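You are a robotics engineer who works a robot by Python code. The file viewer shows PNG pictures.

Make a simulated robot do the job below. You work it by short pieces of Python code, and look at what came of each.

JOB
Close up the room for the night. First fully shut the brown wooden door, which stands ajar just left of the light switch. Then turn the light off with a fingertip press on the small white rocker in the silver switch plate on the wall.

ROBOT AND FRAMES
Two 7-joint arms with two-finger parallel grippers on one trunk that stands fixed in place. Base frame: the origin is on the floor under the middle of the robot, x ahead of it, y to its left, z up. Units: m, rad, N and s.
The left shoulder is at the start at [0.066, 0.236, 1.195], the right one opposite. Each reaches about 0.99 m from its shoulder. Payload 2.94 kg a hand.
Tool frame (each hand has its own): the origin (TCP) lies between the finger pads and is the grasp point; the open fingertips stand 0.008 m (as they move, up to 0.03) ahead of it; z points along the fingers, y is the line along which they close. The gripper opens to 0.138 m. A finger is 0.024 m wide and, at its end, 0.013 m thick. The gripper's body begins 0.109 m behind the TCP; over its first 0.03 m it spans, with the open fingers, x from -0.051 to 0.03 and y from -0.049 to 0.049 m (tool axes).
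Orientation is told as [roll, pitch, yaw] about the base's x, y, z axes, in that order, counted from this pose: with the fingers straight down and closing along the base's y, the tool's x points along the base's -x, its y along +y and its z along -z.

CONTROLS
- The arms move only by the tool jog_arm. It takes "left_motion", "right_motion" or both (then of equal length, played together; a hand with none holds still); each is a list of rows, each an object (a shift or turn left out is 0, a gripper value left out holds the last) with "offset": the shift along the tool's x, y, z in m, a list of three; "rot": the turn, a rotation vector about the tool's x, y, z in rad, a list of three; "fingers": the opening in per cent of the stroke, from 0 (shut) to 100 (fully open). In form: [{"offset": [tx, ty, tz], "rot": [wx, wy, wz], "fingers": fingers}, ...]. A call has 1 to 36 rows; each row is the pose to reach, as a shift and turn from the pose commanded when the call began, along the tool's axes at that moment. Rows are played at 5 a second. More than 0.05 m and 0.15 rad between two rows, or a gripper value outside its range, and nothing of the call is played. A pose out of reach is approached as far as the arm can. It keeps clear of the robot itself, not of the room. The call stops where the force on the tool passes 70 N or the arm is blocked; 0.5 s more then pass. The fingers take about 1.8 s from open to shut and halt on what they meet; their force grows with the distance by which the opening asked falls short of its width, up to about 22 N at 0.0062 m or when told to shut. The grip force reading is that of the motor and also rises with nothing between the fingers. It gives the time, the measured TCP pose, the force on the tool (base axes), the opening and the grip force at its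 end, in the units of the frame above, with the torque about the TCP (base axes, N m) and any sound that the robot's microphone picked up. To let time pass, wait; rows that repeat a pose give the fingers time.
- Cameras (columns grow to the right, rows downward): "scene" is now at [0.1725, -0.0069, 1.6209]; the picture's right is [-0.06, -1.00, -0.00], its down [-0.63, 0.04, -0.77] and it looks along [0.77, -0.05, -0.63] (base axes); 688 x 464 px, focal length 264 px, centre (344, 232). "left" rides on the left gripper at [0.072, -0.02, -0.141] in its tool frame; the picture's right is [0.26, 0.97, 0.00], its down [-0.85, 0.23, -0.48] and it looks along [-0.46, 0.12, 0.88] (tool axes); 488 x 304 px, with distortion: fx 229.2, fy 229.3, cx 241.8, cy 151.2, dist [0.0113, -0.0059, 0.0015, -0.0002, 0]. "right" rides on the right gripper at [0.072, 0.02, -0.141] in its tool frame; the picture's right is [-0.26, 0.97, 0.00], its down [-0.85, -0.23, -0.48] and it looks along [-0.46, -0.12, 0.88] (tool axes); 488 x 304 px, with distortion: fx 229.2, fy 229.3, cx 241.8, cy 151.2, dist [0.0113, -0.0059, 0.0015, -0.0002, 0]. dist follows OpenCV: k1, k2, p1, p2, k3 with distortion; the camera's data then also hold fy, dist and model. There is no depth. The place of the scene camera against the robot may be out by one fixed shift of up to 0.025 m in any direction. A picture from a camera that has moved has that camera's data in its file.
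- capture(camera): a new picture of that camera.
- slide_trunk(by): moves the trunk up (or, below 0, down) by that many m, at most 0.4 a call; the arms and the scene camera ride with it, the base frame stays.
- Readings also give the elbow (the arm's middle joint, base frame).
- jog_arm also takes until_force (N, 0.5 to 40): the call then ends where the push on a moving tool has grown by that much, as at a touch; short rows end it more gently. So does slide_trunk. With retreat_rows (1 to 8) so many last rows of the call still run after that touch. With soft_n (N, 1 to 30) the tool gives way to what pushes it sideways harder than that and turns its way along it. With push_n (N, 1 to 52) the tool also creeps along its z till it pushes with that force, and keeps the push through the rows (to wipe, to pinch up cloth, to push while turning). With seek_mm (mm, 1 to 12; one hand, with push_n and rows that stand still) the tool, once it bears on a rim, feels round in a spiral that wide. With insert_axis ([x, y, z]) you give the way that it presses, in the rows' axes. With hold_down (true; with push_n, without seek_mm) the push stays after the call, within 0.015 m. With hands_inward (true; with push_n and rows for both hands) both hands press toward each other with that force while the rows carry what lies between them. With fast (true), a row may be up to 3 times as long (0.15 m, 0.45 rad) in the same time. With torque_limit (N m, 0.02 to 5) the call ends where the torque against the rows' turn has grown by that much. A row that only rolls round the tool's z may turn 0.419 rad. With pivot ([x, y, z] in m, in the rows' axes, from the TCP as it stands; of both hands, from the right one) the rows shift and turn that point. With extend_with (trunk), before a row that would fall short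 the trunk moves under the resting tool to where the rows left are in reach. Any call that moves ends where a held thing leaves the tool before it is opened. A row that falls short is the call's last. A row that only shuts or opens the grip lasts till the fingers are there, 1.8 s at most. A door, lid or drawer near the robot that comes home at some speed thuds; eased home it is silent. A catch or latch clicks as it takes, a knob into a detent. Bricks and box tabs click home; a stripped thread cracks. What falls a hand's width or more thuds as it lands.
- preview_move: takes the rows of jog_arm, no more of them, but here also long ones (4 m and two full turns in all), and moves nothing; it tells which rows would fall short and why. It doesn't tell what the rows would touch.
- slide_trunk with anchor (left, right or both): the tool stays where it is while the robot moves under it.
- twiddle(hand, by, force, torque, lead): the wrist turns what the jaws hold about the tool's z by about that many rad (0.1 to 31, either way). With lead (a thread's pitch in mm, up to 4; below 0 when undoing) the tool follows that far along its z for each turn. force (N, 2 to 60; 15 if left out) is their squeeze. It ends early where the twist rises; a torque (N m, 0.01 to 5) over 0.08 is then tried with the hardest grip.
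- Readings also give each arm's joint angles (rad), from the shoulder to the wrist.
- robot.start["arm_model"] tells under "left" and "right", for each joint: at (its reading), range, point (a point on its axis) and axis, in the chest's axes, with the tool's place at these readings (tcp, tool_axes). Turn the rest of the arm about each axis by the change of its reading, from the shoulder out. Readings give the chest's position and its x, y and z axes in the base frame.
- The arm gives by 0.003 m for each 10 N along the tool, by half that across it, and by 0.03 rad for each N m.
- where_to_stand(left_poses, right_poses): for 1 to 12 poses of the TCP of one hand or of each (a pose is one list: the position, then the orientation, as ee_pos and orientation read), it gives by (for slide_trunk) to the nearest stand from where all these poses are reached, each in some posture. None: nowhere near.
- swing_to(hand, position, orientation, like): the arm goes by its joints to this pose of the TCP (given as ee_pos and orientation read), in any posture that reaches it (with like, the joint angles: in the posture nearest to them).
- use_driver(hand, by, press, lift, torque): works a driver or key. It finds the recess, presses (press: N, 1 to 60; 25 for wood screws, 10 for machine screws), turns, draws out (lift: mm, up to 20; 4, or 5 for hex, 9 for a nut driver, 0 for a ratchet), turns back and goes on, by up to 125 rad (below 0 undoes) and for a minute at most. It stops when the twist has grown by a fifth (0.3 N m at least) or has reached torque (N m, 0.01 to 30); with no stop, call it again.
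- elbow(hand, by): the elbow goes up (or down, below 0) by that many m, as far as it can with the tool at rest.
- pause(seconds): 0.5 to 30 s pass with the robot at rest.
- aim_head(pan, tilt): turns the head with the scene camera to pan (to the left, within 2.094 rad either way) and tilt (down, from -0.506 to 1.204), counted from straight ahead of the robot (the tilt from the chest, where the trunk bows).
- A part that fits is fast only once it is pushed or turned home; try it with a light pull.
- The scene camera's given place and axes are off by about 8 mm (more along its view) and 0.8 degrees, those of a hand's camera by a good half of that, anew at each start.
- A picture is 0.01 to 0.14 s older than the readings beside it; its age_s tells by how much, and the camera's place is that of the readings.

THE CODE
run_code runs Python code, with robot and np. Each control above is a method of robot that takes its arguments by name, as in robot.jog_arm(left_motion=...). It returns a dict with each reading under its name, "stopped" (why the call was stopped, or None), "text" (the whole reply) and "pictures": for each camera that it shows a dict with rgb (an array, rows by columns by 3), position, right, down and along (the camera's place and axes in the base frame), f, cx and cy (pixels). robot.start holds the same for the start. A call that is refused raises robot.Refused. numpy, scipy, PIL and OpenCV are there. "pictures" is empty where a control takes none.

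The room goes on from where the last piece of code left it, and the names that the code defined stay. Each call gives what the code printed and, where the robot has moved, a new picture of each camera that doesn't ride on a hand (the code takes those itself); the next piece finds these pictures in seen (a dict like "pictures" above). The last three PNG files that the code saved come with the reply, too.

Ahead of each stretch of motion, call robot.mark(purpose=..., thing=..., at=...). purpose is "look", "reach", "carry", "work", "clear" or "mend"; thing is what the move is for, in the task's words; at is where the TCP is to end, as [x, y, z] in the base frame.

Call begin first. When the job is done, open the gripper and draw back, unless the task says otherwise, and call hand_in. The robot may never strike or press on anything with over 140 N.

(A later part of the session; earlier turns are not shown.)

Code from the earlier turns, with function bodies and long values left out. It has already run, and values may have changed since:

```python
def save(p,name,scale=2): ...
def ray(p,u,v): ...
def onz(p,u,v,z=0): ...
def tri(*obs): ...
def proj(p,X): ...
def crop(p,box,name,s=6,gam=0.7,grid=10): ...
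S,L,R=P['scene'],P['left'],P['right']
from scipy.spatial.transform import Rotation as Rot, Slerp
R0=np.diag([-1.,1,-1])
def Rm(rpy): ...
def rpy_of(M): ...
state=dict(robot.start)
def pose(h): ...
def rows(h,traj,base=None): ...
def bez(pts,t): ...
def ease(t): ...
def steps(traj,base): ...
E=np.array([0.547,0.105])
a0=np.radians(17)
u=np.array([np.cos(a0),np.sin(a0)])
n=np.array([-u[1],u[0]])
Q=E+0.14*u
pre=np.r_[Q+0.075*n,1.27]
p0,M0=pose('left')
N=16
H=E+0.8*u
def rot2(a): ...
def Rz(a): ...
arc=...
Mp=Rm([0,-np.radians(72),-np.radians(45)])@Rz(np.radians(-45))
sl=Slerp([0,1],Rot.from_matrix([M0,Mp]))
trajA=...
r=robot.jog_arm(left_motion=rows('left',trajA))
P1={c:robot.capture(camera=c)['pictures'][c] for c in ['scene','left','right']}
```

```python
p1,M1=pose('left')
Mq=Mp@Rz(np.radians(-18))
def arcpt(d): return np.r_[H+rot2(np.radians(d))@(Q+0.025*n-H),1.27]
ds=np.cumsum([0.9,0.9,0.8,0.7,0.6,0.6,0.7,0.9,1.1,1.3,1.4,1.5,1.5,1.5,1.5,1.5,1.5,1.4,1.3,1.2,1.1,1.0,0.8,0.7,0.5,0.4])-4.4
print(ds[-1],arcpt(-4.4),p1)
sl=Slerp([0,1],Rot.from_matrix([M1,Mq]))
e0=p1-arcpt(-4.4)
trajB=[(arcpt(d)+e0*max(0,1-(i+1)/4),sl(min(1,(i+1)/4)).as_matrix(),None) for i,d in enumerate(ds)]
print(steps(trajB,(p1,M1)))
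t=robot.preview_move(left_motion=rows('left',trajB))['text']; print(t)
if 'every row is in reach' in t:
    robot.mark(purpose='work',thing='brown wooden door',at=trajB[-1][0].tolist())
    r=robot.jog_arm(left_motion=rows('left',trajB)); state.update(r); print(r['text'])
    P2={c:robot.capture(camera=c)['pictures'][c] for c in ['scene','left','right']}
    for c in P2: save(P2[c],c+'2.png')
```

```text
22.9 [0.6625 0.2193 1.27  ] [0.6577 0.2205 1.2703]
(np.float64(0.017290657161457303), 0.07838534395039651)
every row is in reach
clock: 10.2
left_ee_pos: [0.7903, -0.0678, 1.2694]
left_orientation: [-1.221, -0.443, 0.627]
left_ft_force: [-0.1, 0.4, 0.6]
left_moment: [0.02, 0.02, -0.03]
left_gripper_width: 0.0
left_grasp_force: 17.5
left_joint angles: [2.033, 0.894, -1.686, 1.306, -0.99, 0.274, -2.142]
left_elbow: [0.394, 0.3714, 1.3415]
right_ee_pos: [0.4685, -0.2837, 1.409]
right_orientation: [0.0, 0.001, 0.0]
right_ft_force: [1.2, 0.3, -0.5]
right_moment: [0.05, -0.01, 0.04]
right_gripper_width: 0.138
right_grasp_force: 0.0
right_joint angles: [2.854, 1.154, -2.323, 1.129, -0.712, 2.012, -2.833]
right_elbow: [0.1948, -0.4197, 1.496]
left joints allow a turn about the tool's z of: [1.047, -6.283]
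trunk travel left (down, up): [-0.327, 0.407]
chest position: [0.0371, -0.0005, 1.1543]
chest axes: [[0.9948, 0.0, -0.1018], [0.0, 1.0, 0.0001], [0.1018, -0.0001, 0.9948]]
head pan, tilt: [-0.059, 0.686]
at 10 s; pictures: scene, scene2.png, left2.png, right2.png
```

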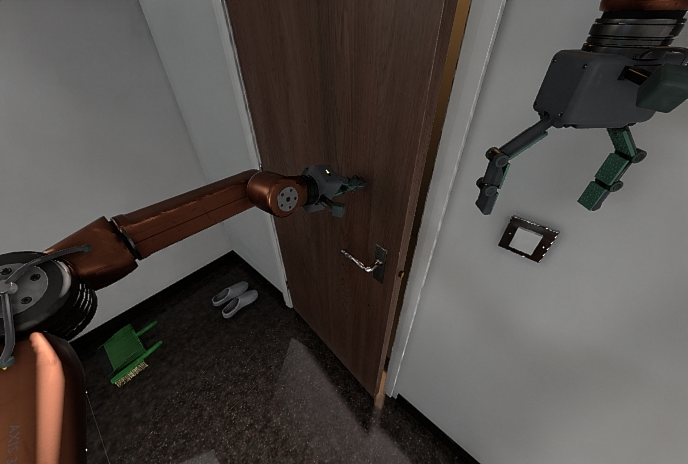

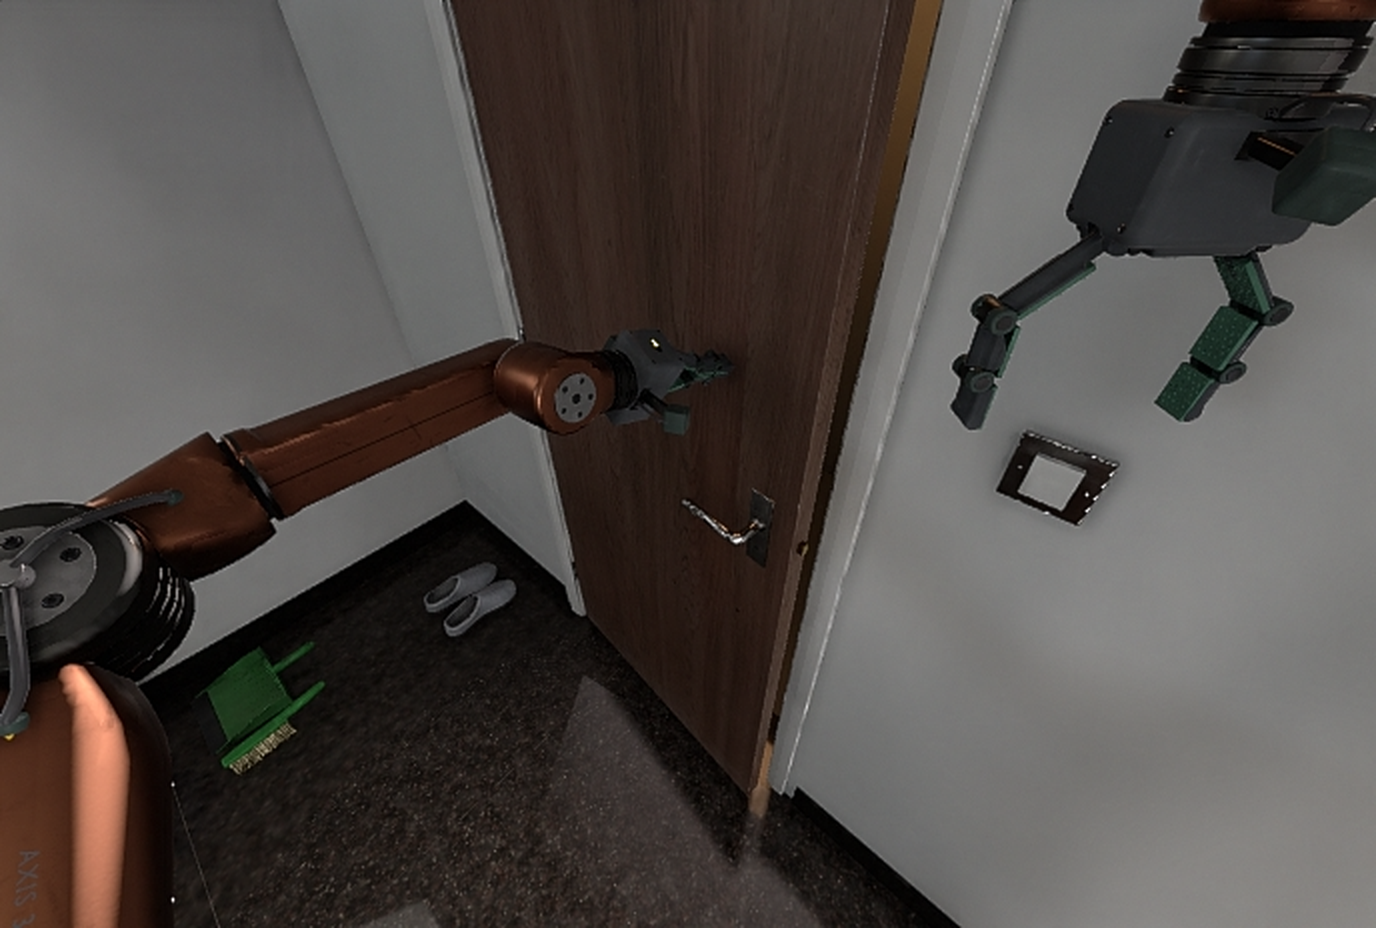

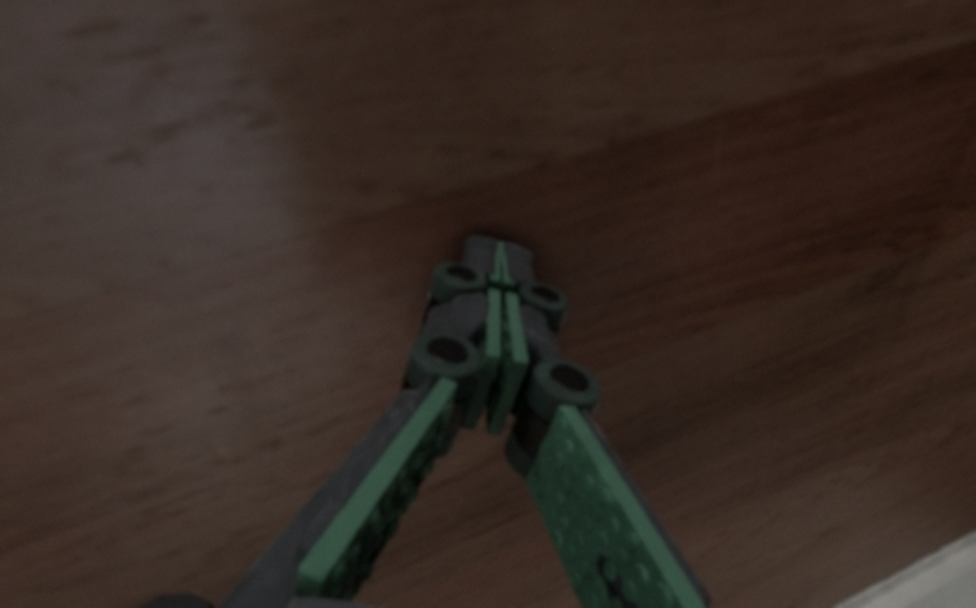

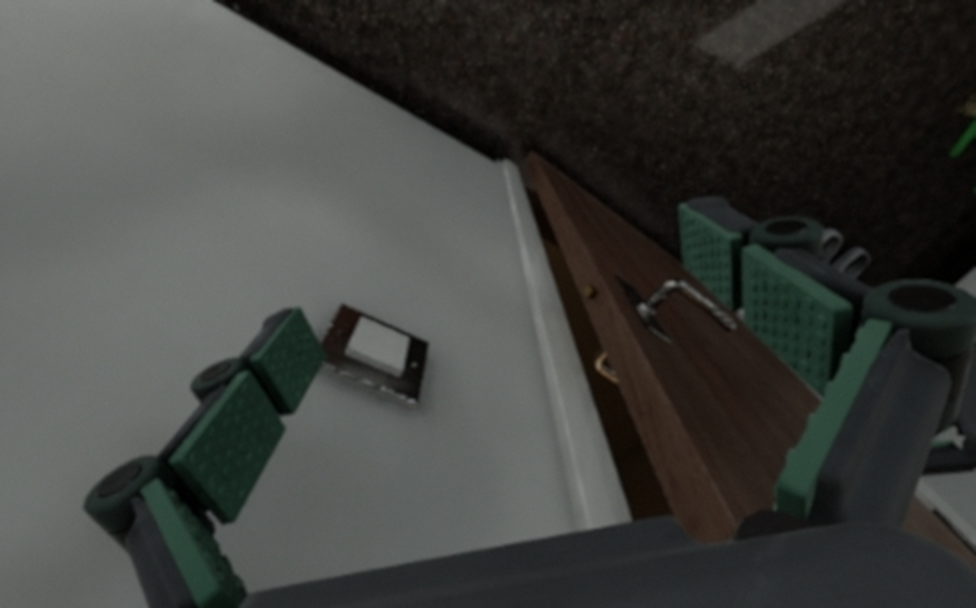

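```python
trajC=[(arcpt(d),Mq,None) for d in np.arange(23.3,33.0,0.4)]
t=robot.preview_move(left_motion=rows('left',trajC))['text']; print(t,len(trajC))
if 'every row is in reach' in t:
    robot.mark(purpose='work',thing='brown wooden door',at=arcpt(29.5).tolist())
    r=robot.jog_arm(left_motion=rows('left',trajC),until_force=25); state.update(r); print(r['stopped'],r['text'])
    P3={c:robot.capture(camera=c)['pictures'][c] for c in ['scene','left','right']}
    for c in P3: save(P3[c],c+'3.png')
```

```text
every row is in reach 25
stopped in row 16 (left hand): the force on the tool changed by as much as was asked; the commanded pose now lies on the row's line, as far along as the tool got clock: 13.9
left_ee_pos: [0.8273, -0.1065, 1.27]
left_orientation: [-1.222, -0.447, 0.636]
left_ft_force: [-2.0, 3.7, 1.0]
left_moment: [-0.01, -0.02, 0.1]
left_gripper_width: 0.0
left_grasp_force: 17.8
left_joint angles: [1.99, 0.733, -1.625, 1.087, -0.963, 0.326, -2.206]
left_elbow: [0.4173, 0.3192, 1.3231]
right_ee_pos: [0.468, -0.2834, 1.4097]
right_orientation: [0.0, 0.001, -0.002]
right_ft_force: [-0.6, -0.8, -0.2]
right_moment: [-0.03, -0.03, 0.01]
right_gripper_width: 0.138
right_grasp_force: 0.0
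right_joint angles: [2.852, 1.154, -2.323, 1.126, -0.712, 2.012, -2.833]
right_elbow: [0.1948, -0.4197, 1.496]
left joints allow a turn about the tool's z of: [0.873, -6.283]
trunk travel left (down, up): [-0.326, 0.408]
chest position: [0.036, 0.0014, 1.1558]
chest axes: [[0.9949, -0.0012, -0.1011], [0.0011, 1.0, -0.0008], [0.1011, 0.0006, 0.9949]]
head pan, tilt: [-0.059, 0.686]
stopped in row 16 (left hand): the force on the tool changed by as much as was asked; the commanded pose now lies on the row's line, as far along as the tool got
at 14 s; pictures: scene, scene3.png, left3.png, right3.png
```

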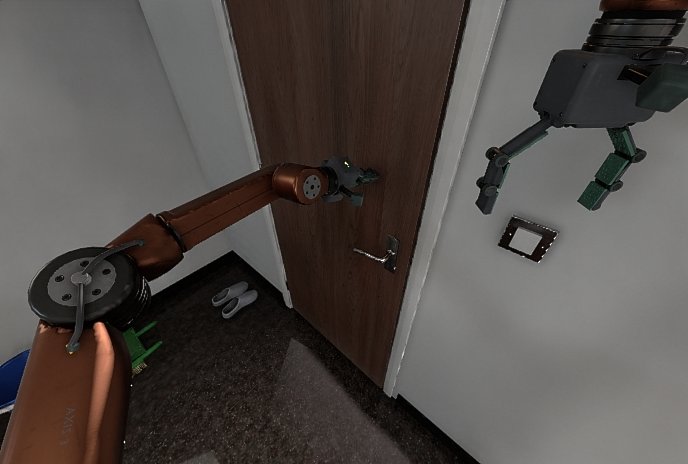

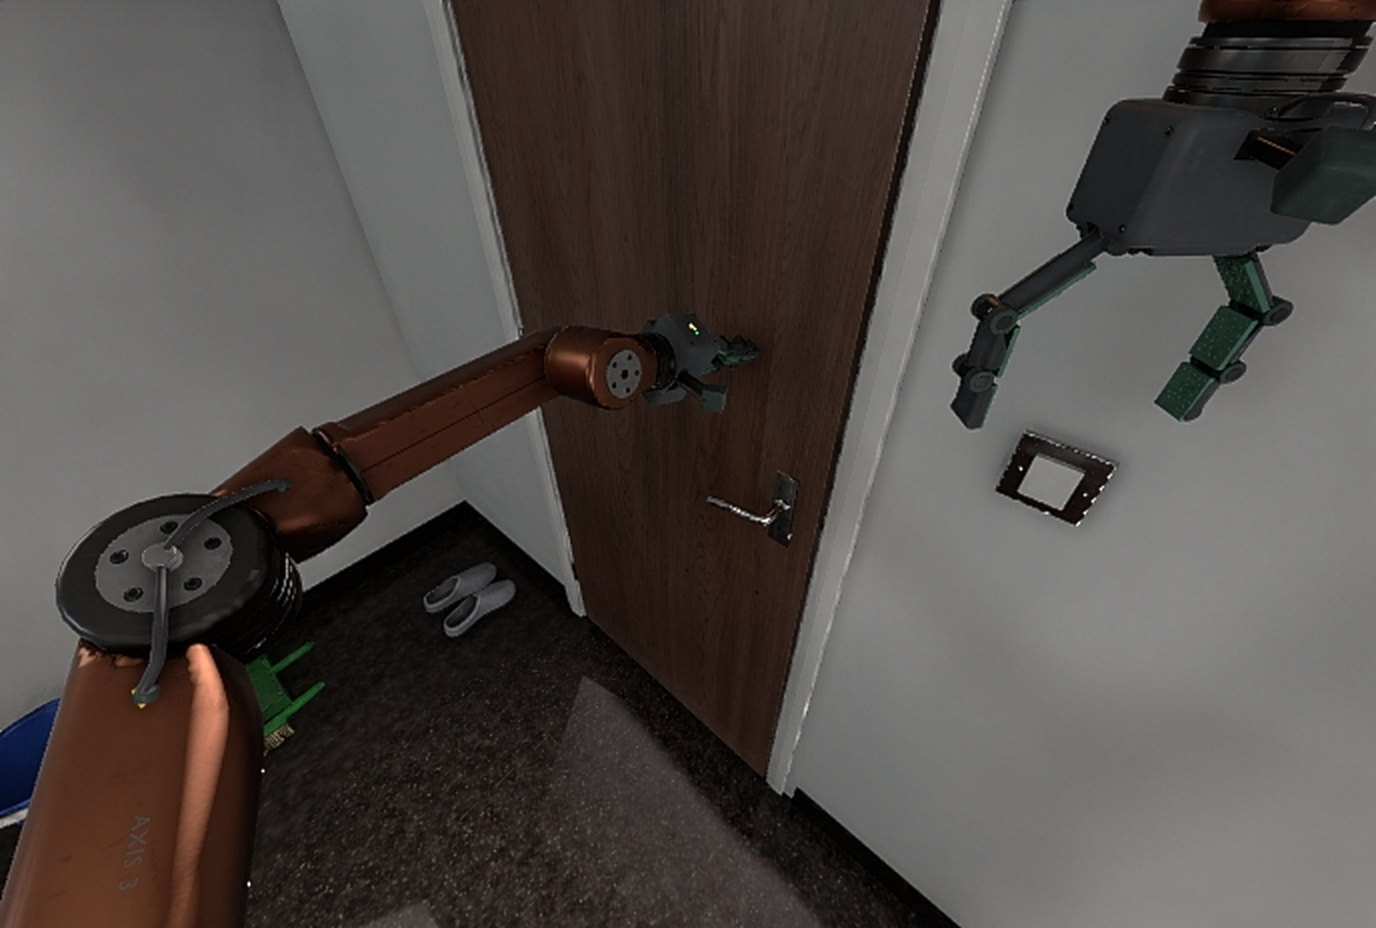

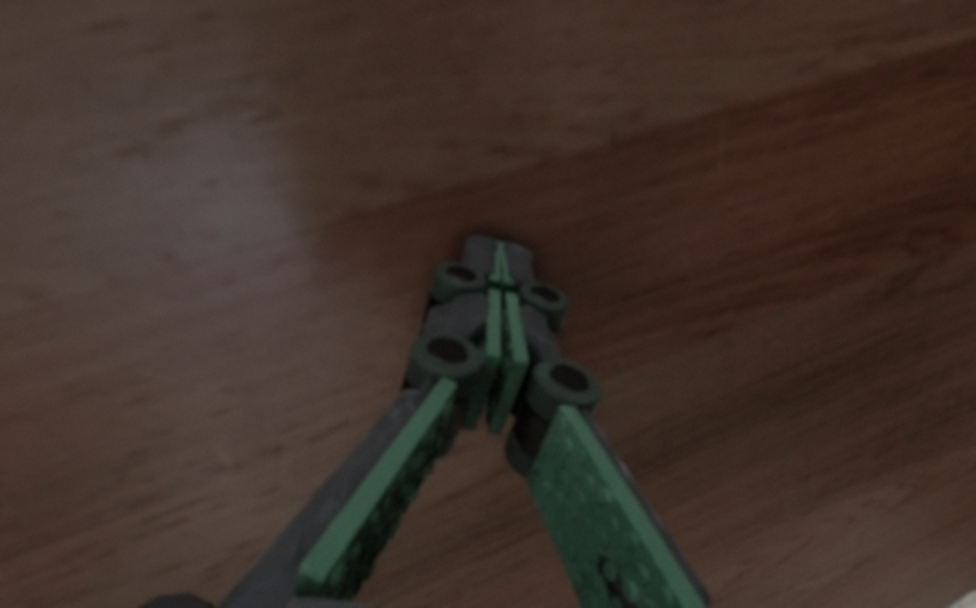

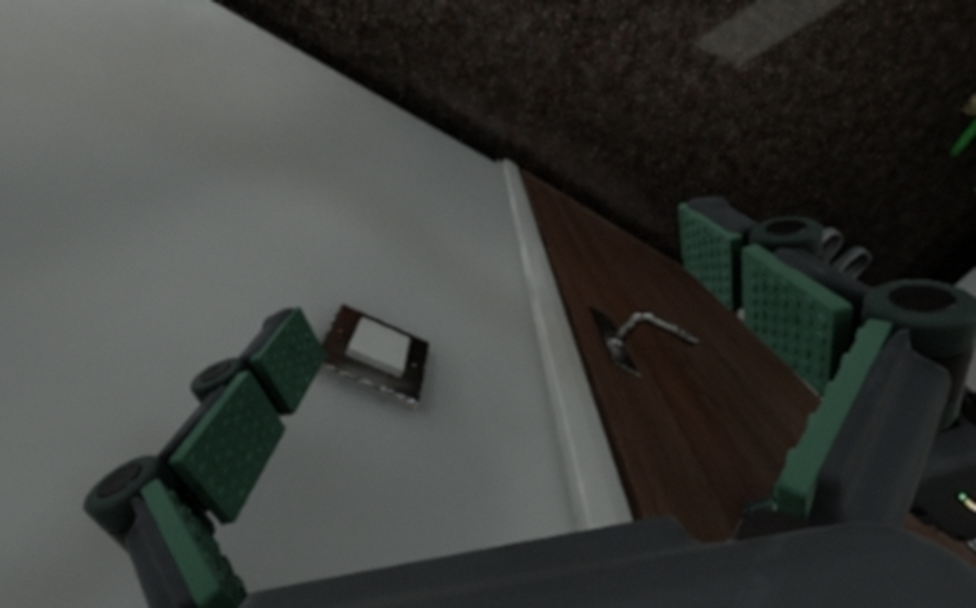

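```python
print(r.keys())
S3,R3=P3['scene'],P3['right']
crop(S3,(410,0,530,130),'a.png',8,0.55)
crop(S3,(220,235,490,464),'b.png',5,0.45)
crop(R3,(200,50,380,280),'c.png',5,0.5)
```

```text
dict_keys(['stopped', 'text', 'clock', 'left_ee_pos', 'left_orientation', 'left_ft_force', 'left_moment', 'left_gripper_width', 'left_grasp_force', 'left_joint angles', 'left_elbow', 'right_ee_pos', 'right_orientation', 'right_ft_force', 'right_moment', 'right_gripper_width', 'right_grasp_force', 'right_joint angles', 'right_elbow', "left joints allow a turn about the tool's z of", 'trunk travel left (down, up)', 'chest position', 'chest axes', 'head pan, tilt', 'stopped in row 16 (left hand)', 'pictures'])
at 14 s; pictures: a.png, b.png, c.png
```

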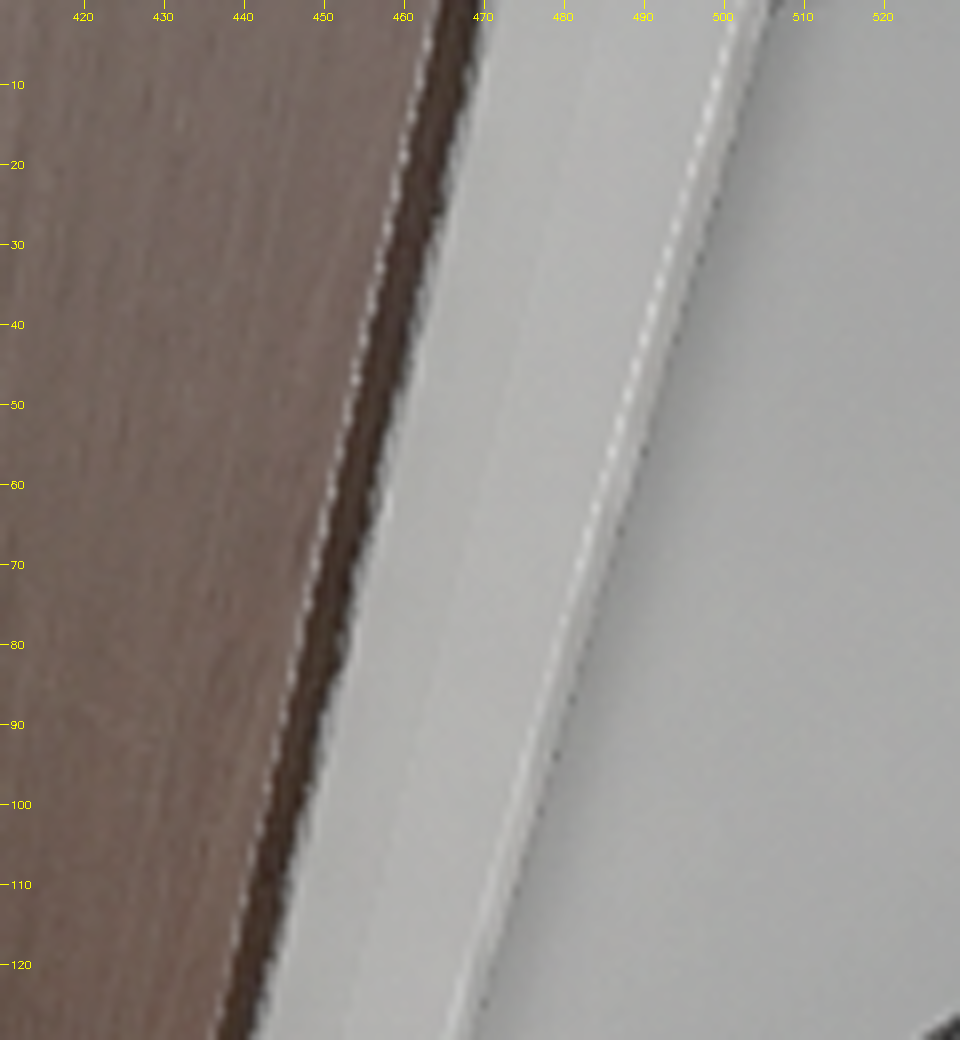

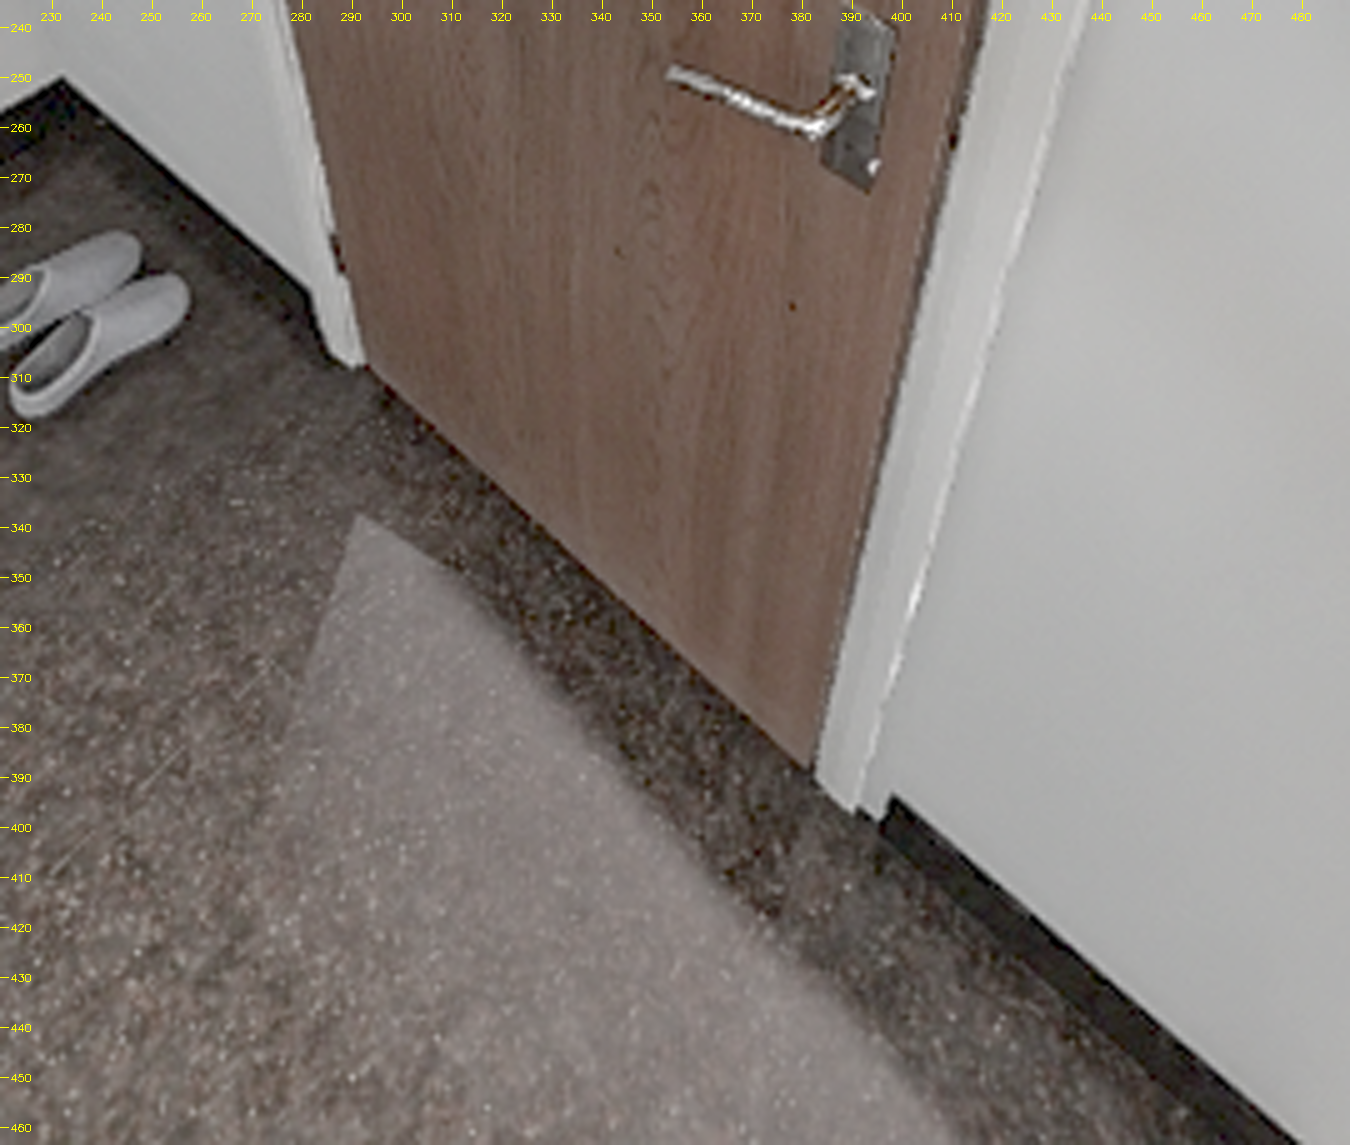

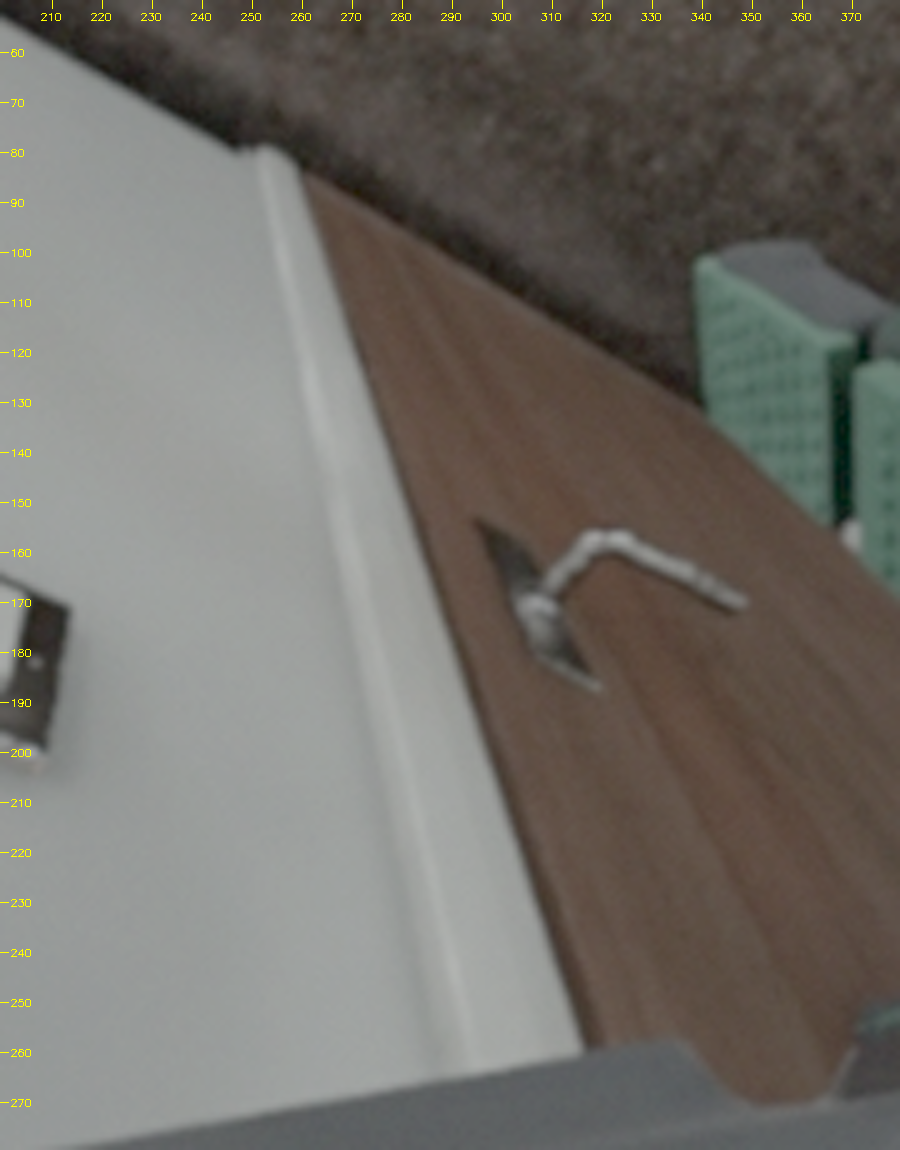

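```python
from scipy.ndimage import map_coordinates, gaussian_filter
def avgcap(c,k=6):
    ps=[robot.capture(camera=c)['pictures'][c] for _ in range(k)]
    p=dict(ps[-1]); p['fl']=np.mean([q['rgb'].astype(float) for q in ps],0); p['rgb']=p['fl'].round().astype(np.uint8); return p
S3=avgcap('scene'); R3=avgcap('right')
def edge(img,a,b,w=2.5,k=30):
    a=np.array(a,float);b=np.array(b,float);d=(b-a)/np.linalg.norm(b-a);nn=np.array([-d[1],d[0]]);out=[]
    ts=np.arange(-w,w+.01,0.1)
    for s in np.linspace(0,1,k):
        c=a+(b-a)*s
        v=np.mean([map_coordinates(img,[(c[1]+j*d[1]+ts*nn[1]),(c[0]+j*d[0]+ts*nn[0])],order=3,mode='nearest') for j in (-1.5,-.5,.5,1.5)],0)
        g=np.abs(np.gradient(gaussian_filter(v,3))); out.append(c+nn*ts[np.argmax(g)])
    return np.array(out)
def line_on(p,pts,z):
    X=np.array([onz(p,*q,z)[:2] for q in pts]); c=X.mean(0); d=np.linalg.svd(X-c)[2][0]; d*=np.sign(d[0])
    nn=np.array([d[1],-d[0]]); return round(np.degrees(np.arctan2(d[1],d[0])),2),c,round(c@nn,4),round(np.std((X-c)@nn),4)
g=S3['fl'].mean(2); red=S3['fl'][...,0]-S3['fl'][...,2]
e1=edge(g,(236,253),(279,291));e2=edge(g,(402,396),(476,460));e3=edge(red,(297,311),(379,386))
print('skirt L',line_on(S3,e1,0.07));print('skirt R',line_on(S3,e2,0.07));print('both',line_on(S3,np.r_[e1,e2],0.07));print('door',line_on(S3,e3,0.01))
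print('door R chan',line_on(S3,edge(S3['fl'][...,0],(297,311),(379,386)),0.01))
print('thr',line_on(S,edge(S['rgb'][...,0].astype(float),(318,301),(386,356)),0.0))
gR=R3['fl'].mean(2)
print('R skirt',line_on(R3,edge(gR,(112,3),(243,77)),0.07)); print('R door',line_on(R3,edge(R3['fl'][...,0],(264,85),(335,128)),0.01))
```

```text
skirt L (np.float64(44.81), array([1.6204, 0.588 ]), np.float64(0.7248), np.float64(0.0003))
skirt R (np.float64(44.82), array([ 0.5385, -0.4877]), np.float64(0.7255), np.float64(0.0002))
both (np.float64(44.84), array([1.0795, 0.0502]), np.float64(0.7256), np.float64(0.0003))
door (np.float64(43.66), array([ 0.9997, -0.007 ]), np.float64(0.6952), np.float64(0.0007))
door R chan (np.float64(43.67), array([ 1.0001, -0.0074]), np.float64(0.6958), np.float64(0.0004))
thr (np.float64(44.8), array([ 1.1352, -0.1114]), np.float64(0.8789), np.float64(0.0004))
R skirt (np.float64(45.76), array([ 0.3705, -0.6375]), np.float64(0.7102), np.float64(0.0003))
R door (np.float64(44.51), array([ 0.9729, -0.0062]), np.float64(0.6865), np.float64(0.0005))
at 14 s; pictures: none, as the robot has not moved
```

```python
p3,M3=pose('left')
wn=np.array([np.sin(np.radians(45.3)),-np.cos(np.radians(45.3)),0]); wt=np.array([-wn[1],wn[0],0])
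trajD=[(p3+wn*0.002*i,M3,None) for i in range(1,7)]
robot.mark(purpose='work',thing='brown wooden door',at=trajD[-1][0].tolist())
r=robot.jog_arm(left_motion=rows('left',trajD)); state.update(r); print(r['stopped'],r['text'])
print('travel',(pose('left')[0]-p3)@wn,'force',np.array(r['left_ft_force'])@wn)
def door_angle():
    Sx=avgcap('scene'); g=Sx['fl'].mean(2)
    w=line_on(Sx,np.r_[edge(g,(236,253),(279,291)),edge(g,(402,396),(476,460))],0.07); d=line_on(Sx,edge(Sx['fl'][...,0],(297,311),(380,385),w=3.5),0.01)
    print('wall',w,'door',d); return Sx
S4=door_angle(); crop(S4,(330,100,490,300),'a.png',5,0.55)
```

```text
None clock: 15.7
left_ee_pos: [0.8278, -0.107, 1.2703]
left_orientation: [-1.213, -0.446, 0.633]
left_ft_force: [-27.5, 21.1, -4.5]
left_moment: [-0.13, 0.12, 0.14]
left_gripper_width: 0.0
left_grasp_force: 17.5
left_joint angles: [1.988, 0.714, -1.618, 1.061, -0.96, 0.347, -2.215]
left_elbow: [0.4211, 0.3141, 1.3229]
right_ee_pos: [0.4663, -0.2797, 1.4105]
right_orientation: [-0.002, -0.001, 0.0]
right_ft_force: [-0.3, 0.0, 0.1]
right_moment: [0.0, 0.04, 0.03]
right_gripper_width: 0.138
right_grasp_force: 0.1
right_joint angles: [2.852, 1.154, -2.321, 1.129, -0.712, 2.011, -2.831]
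right_elbow: [0.1948, -0.4197, 1.496]
left joints allow a turn about the tool's z of: [0.873, -6.283]
trunk travel left (down, up): [-0.326, 0.408]
chest position: [0.0337, 0.0028, 1.1548]
chest axes: [[0.9951, 0.0005, -0.0991], [-0.0008, 1.0, -0.0025], [0.0991, 0.0026, 0.9951]]
head pan, tilt: [-0.059, 0.686]
travel 0.0007070970883417093 force -34.38861376080892
wall (np.float64(44.83), array([1.0815, 0.0518]), np.float64(0.7257), np.float64(0.0002)) door (np.float64(43.66), array([ 1.0015, -0.0065]), np.float64(0.6961), np.float64(0.0003))
at 16 s; pictures: scene, a.png
```

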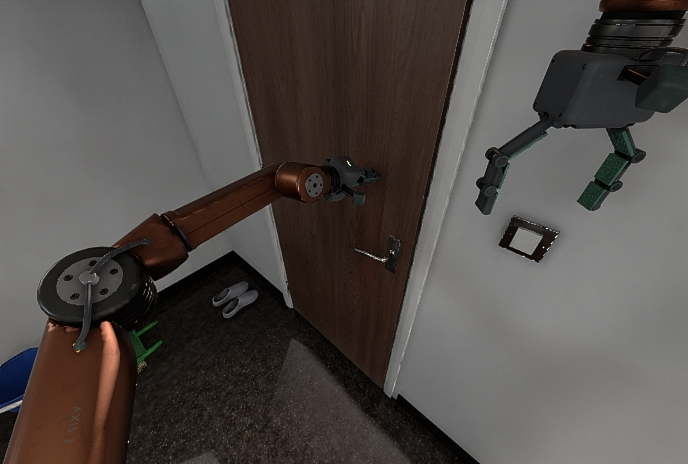

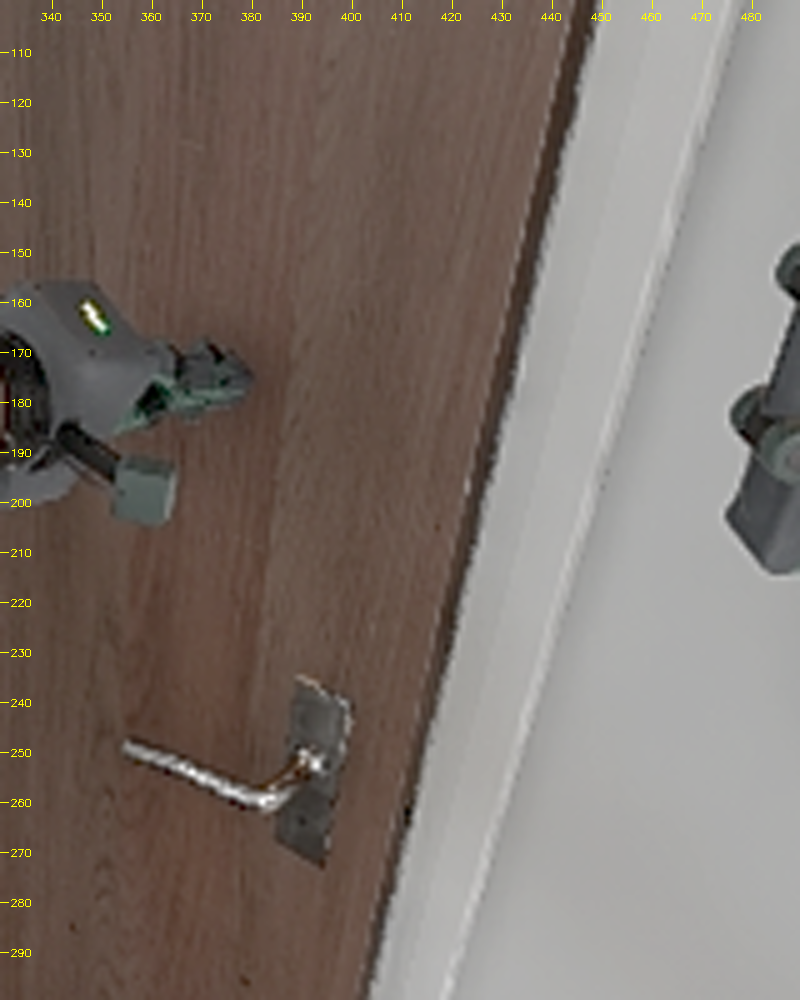

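```python
for nme,a,b in [('tip',(353.5,249),(348.5,170.3)),('elbow',(382.5,260),(319,157)),('spindle',(391,251.5),(306.5,172)),('plate top hinge side',(388.3,235),(320,188))]:
    X,e=tri((S3,*a),(R3,*b)); print(nme,X,e,'n',X@wn,'t',X@wt)
    for p,q in((S3,a),(R3,b)):
        X=onz(p,*q,1.03); print('    z1.03',X,X@wn,X@wt)
print('tcp n,t',p3@wn,p3@wt)
L3=P3['left']
for dz in (0.008,0.015,0.02,0.025,0.03): print(dz,proj(L3,p3+M3@[0.012,0,dz]),proj(P1['scene'],p1+M1@[0,0,dz]),proj(S3,p3+M3@[0,0,dz]))
crop(L3,(200,95,300,175),'a.png',8,0.5); crop(P1['scene'],(180,190,260,245),'b.png',10,0.6)
```

```text
tip [ 0.8001 -0.0759  1.0319] [0.0011, 0.0011] n 0.6220554428455835 t 0.5088393385452096
    z1.03 [ 0.8036 -0.0757  1.03  ] 0.6244769938681292 0.511424087084874
    z1.03 [ 0.8003 -0.0759  1.03  ] 0.6222077956959627 0.5089658746930632
elbow [ 0.7192 -0.1542  1.0591] [0.0003, 0.0003] n 0.619636274480339 t 0.39625337930231086
    z1.03 [ 0.748  -0.1618  1.03  ] 0.6454652294164016 0.4111093732775606
    z1.03 [ 0.7379 -0.1479  1.03  ] 0.6285453329634799 0.41392795217515077
spindle [ 0.7603 -0.1888  1.0527] [0.0005, 0.0005] n 0.6732264166378377 t 0.4005762941397934
    z1.03 [ 0.7845 -0.196   1.03  ] 0.6954787247489536 0.41252501889602544
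    z1.03 [ 0.7762 -0.1857  1.03  ] 0.6823586017800365 0.41396956616158015
plate top hinge side [ 0.7663 -0.1742  1.1162] [0.0002, 0.0002] n 0.6672510789008265 t 0.4151893052238664
    z1.03 [ 0.8676 -0.2031  1.03  ] 0.759527321261345 0.4658812504333306
    z1.03 [ 0.84   -0.1563  1.03  ] 0.7070430589318543 0.47974031136864187
tcp n,t 0.6629559405844453 0.5062182936676561
0.008 [244.0555 130.2308] [232.3428 219.2791] [367.4521 179.0711]
0.015 [243.9767 126.4385] [235.2747 218.7352] [368.842  178.9122]
0.02 [243.9238 123.8965] [237.3378 218.3525] [369.8229 178.8   ]
0.025 [243.8736 121.4816] [239.3755 217.9745] [370.7939 178.689 ]
0.03 [243.8258 119.1844] [241.3882 217.6011] [371.7553 178.5791]
at 16 s; pictures: a.png, b.png
```

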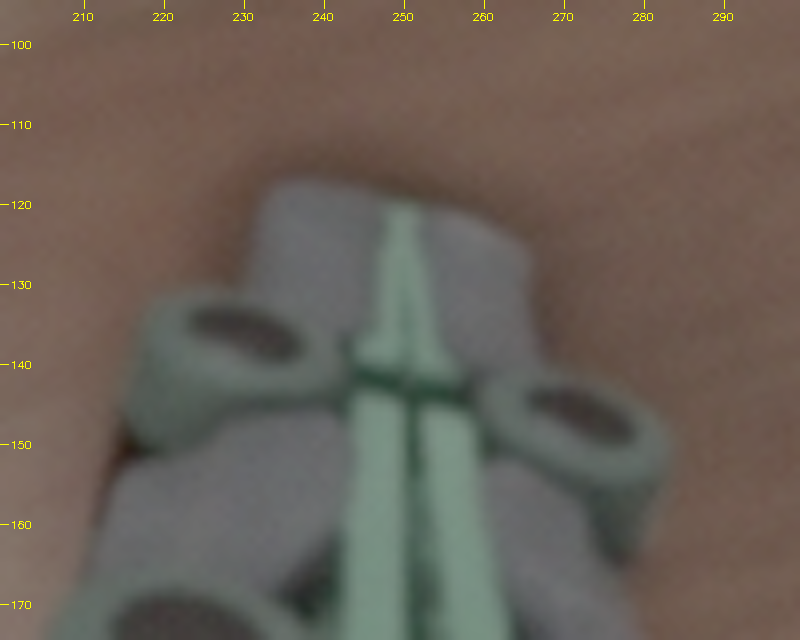

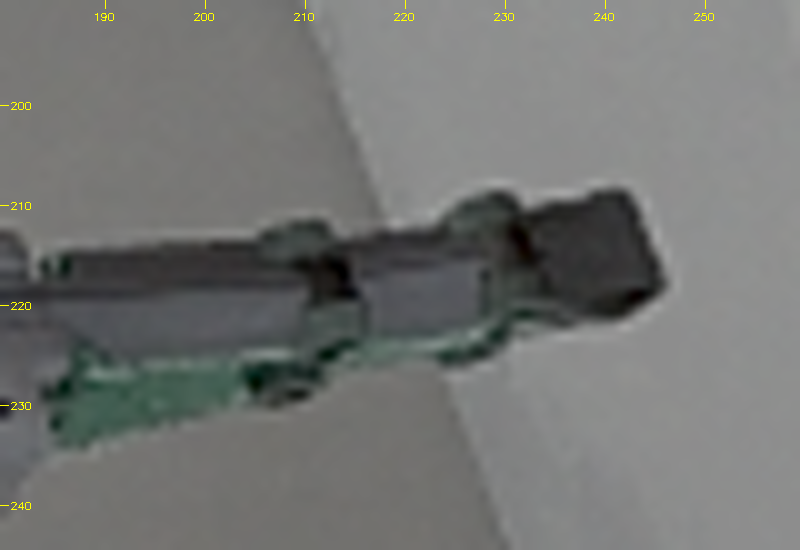

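```python
def W(nv,tv,z): return wn*nv+wt*tv+np.array([0,0,z])
def ntz(X): return np.array([X@wn,X@wt,X[2]])
cmdL=(p3+wn*0.012,M3)
Mg=np.c_[-wt,np.cross(wn,-wt),wn]; print(Mg, np.linalg.det(Mg), Rot.from_matrix(M3.T@Mg).as_rotvec())
preg=W(0.565,0.485,1.03)
sl=Slerp([0,1],Rot.from_matrix([M3,Mg])); N=13
trajE=[(bez([cmdL[0],W(0.56,0.505,1.26),W(0.535,0.49,1.08),preg],ease(i/N)),sl(ease(max(0,i-1)/(N-1))).as_matrix(),np.clip((i-2)*10,0,50)) for i in range(1,N+1)]
print(steps(trajE,cmdL)); 
t=robot.preview_move(left_motion=rows('left',trajE,cmdL))['text']; print(t)
if 'every row is in reach' in t:
    robot.mark(purpose='reach',thing='lever handle of the brown wooden door',at=preg.tolist())
    r=robot.jog_arm(left_motion=rows('left',trajE,cmdL)); state.update(r); print(r['stopped'],r['text']); print(ntz(pose('left')[0]),pose('left')[1])
    P5={c:avgcap(c,4) for c in ['scene','left','right']}
    for c in P5: save(P5[c],c+'5.png')
```

```text
[[-0.7034  0.      0.7108]
 [-0.7108  0.     -0.7034]
 [-0.     -1.      0.    ]] 1.0 [ 0.3077 -0.0726 -0.4676]
(np.float64(0.03182184660422866), 0.05847059896056776)
every row is in reach
None clock: 19.0
left_ee_pos: [0.741, -0.055, 1.0291]
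left_orientation: [-1.569, -0.005, 0.794]
left_ft_force: [-0.3, 0.5, -0.3]
left_moment: [-0.01, 0.0, 0.01]
left_gripper_width: 0.0687
left_grasp_force: 0.1
left_joint angles: [1.714, 0.819, -1.998, 1.583, -1.025, -0.686, -1.834]
left_elbow: [0.4224, 0.3847, 1.2212]
right_ee_pos: [0.4683, -0.2836, 1.4087]
right_orientation: [0.0, 0.001, 0.0]
right_ft_force: [-0.3, 0.2, 0.0]
right_moment: [0.01, 0.02, 0.02]
right_gripper_width: 0.138
right_grasp_force: 0.0
right_joint angles: [2.852, 1.155, -2.32, 1.127, -0.714, 2.014, -2.831]
right_elbow: [0.1948, -0.4197, 1.496]
left joints allow a turn about the tool's z of: [1.396, -6.283]
trunk travel left (down, up): [-0.326, 0.408]
chest position: [0.0363, -0.0002, 1.1552]
chest axes: [[0.9948, 0.0, -0.1023], [0.0, 1.0, 0.0001], [0.1023, -0.0001, 0.9948]]
head pan, tilt: [-0.059, 0.686]
heard: thud
[0.5654 0.4821 1.0291] [[-0.701   0.0022  0.7132]
 [-0.7132  0.0048 -0.701 ]
 [-0.005  -1.     -0.0018]]
at 19 s; pictures: scene, scene5.png, left5.png, right5.png
```

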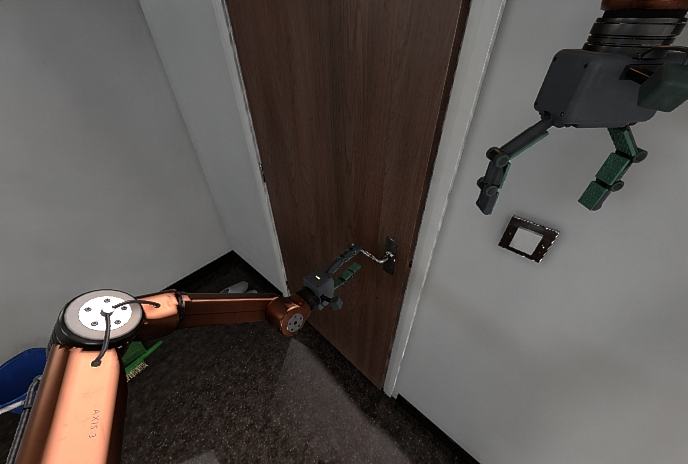

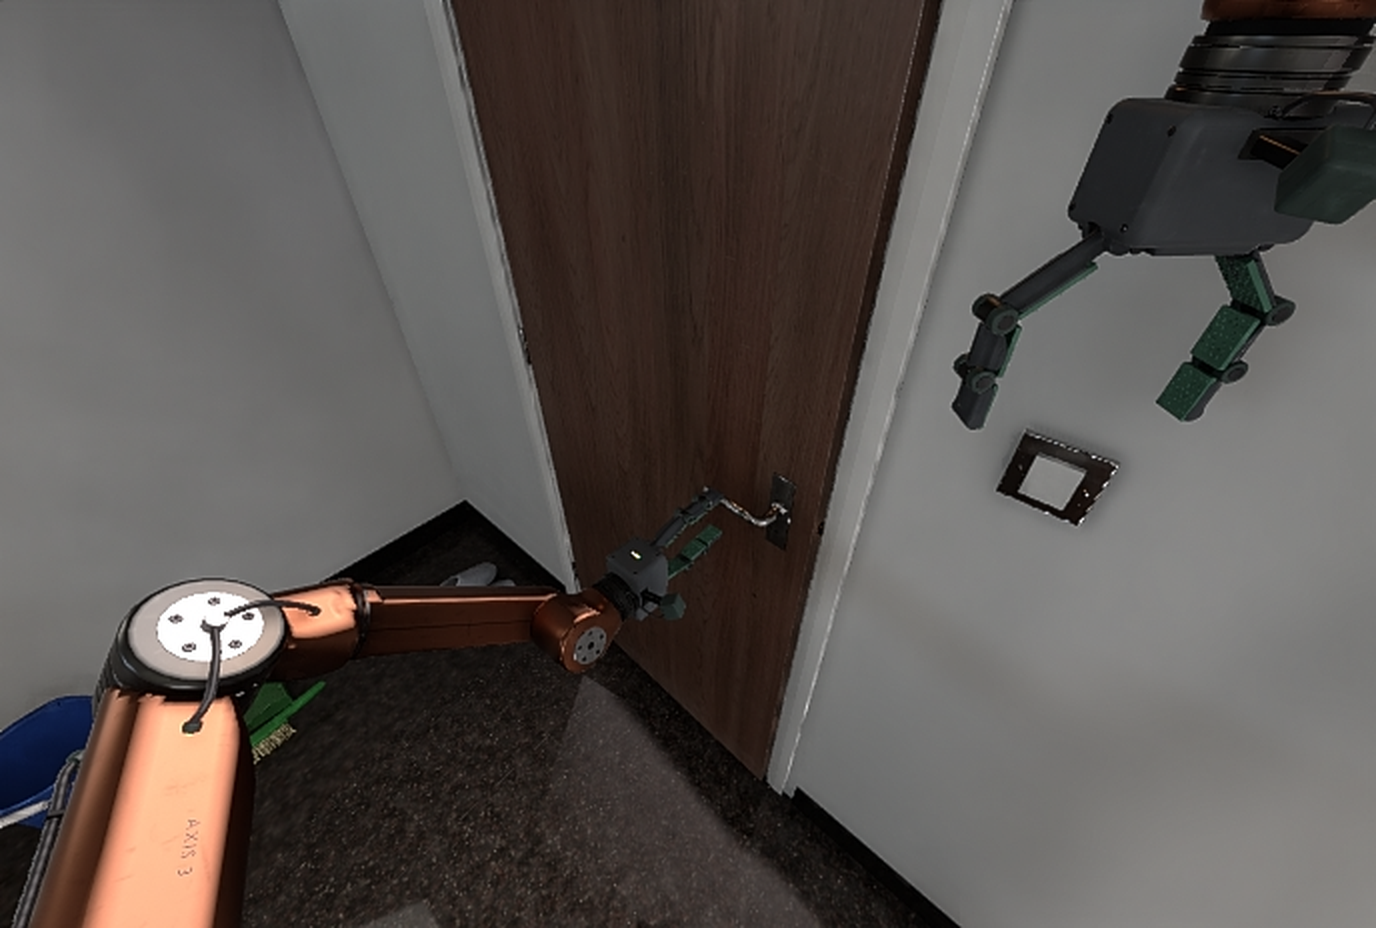

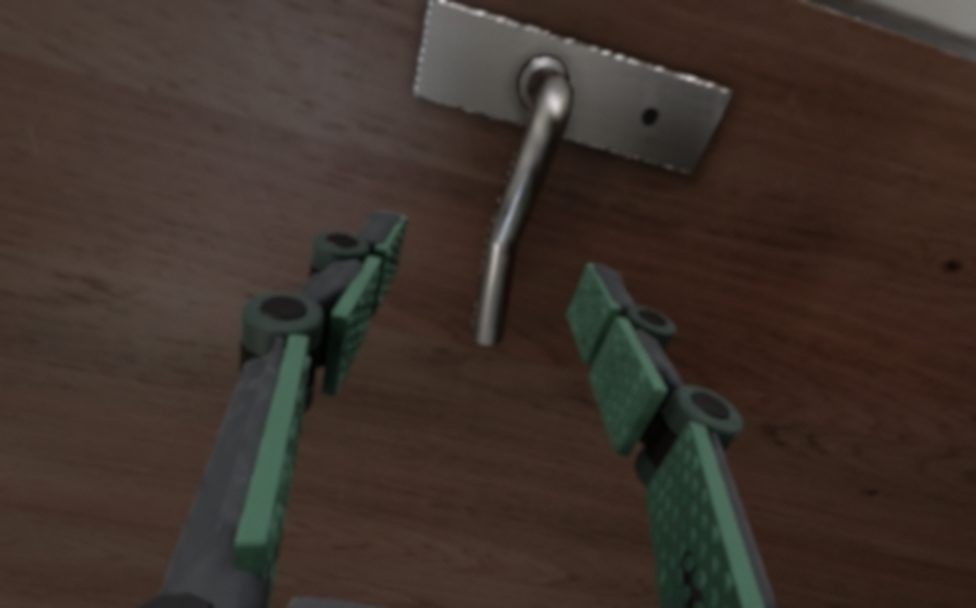

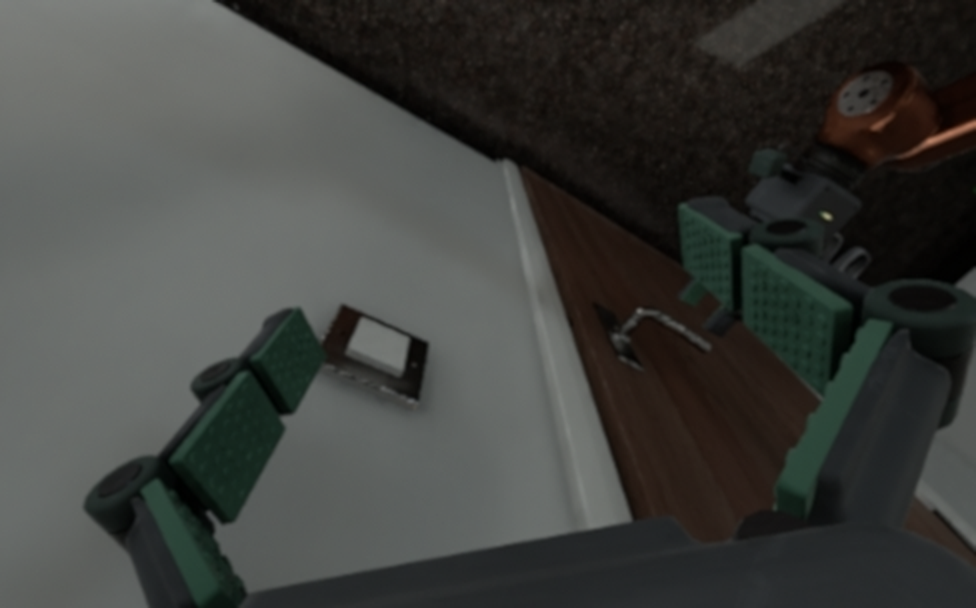

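```python
S5,L5,R5=P5['scene'],P5['left'],P5['right']
_=door_angle()
crop(S5,(330,220,420,290),'a.png',10,0.55); crop(R5,(280,135,380,200),'b.png',10,0.55); crop(L5,(170,0,380,190),'c.png',5,0.6)
def onn(p,u,v,nv):
    o,d=ray(p,u,v); return o+d*(nv-o@wn)/(d@wn)
for nme,q,nv in [('spindle',(272,41),0.68),('elbow',(277,49),0.625),('bend',(251,122),0.625),('tip',(243.5,172),0.63),('pl1',(217,0),0.68),('pl2',(207,47),0.68),('pl3',(346,87),0.68),('pl4',(366,46),0.68)]:
    print(nme,ntz(onn(L5,*q,nv)))
for nme,a,b,c in [('tip',None,(355,175),(243.5,172)),('elbow',(381.5,261),(320.5,155),(277,49)),('spindle',(390,252.5),(308,170),(272,41))]:
    X,e=tri((R5,*b),(L5,*c)); print(nme,'RL',ntz(X),e)
    if a: X,e=tri((S5,*a),(L5,*c)); print(nme,'SL',ntz(X),e)
p5,M5=pose('left')
for s in (-1,1):
    X=p5+M5@[0,s*0.0345,0.026]; print(s,proj(S5,X),proj(R5,X),proj(L5,X+M5@[0.012,0,0]))
```

```text
wall (np.float64(44.84), array([1.0798, 0.0506]), np.float64(0.7254), np.float64(0.0002)) door (np.float64(43.46), array([ 0.9953, -0.0027]), np.float64(0.6866), np.float64(0.0039))
spindle [0.68   0.4142 1.0149]
elbow [0.625  0.4178 1.0164]
bend [0.625  0.4823 1.0192]
tip [0.63   0.5404 1.0105]
pl1 [0.68  0.395 1.075]
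pl2 [0.68   0.4364 1.0764]
pl3 [0.68   0.4364 0.9223]
pl4 [0.68   0.3941 0.922 ]
tip RL [0.6303 0.5448 1.0123] [0.0042, 0.0042]
elbow RL [0.6244 0.4192 1.0175] [0.0018, 0.0018]
elbow SL [0.6547 0.4194 1.0119] [0.0005, 0.0005]
spindle RL [0.6784 0.4173 1.0171] [0.0037, 0.0037]
spindle SL [0.703  0.4173 1.0134] [0.0031, 0.0031]
-1 [354.3163 250.7089] [353.9998 164.4376] [200.1211 109.0888]
1 [353.682  266.2791] [343.2422 151.269 ] [287.2868 131.5918]
at 19 s; pictures: a.png, b.png, c.png
```

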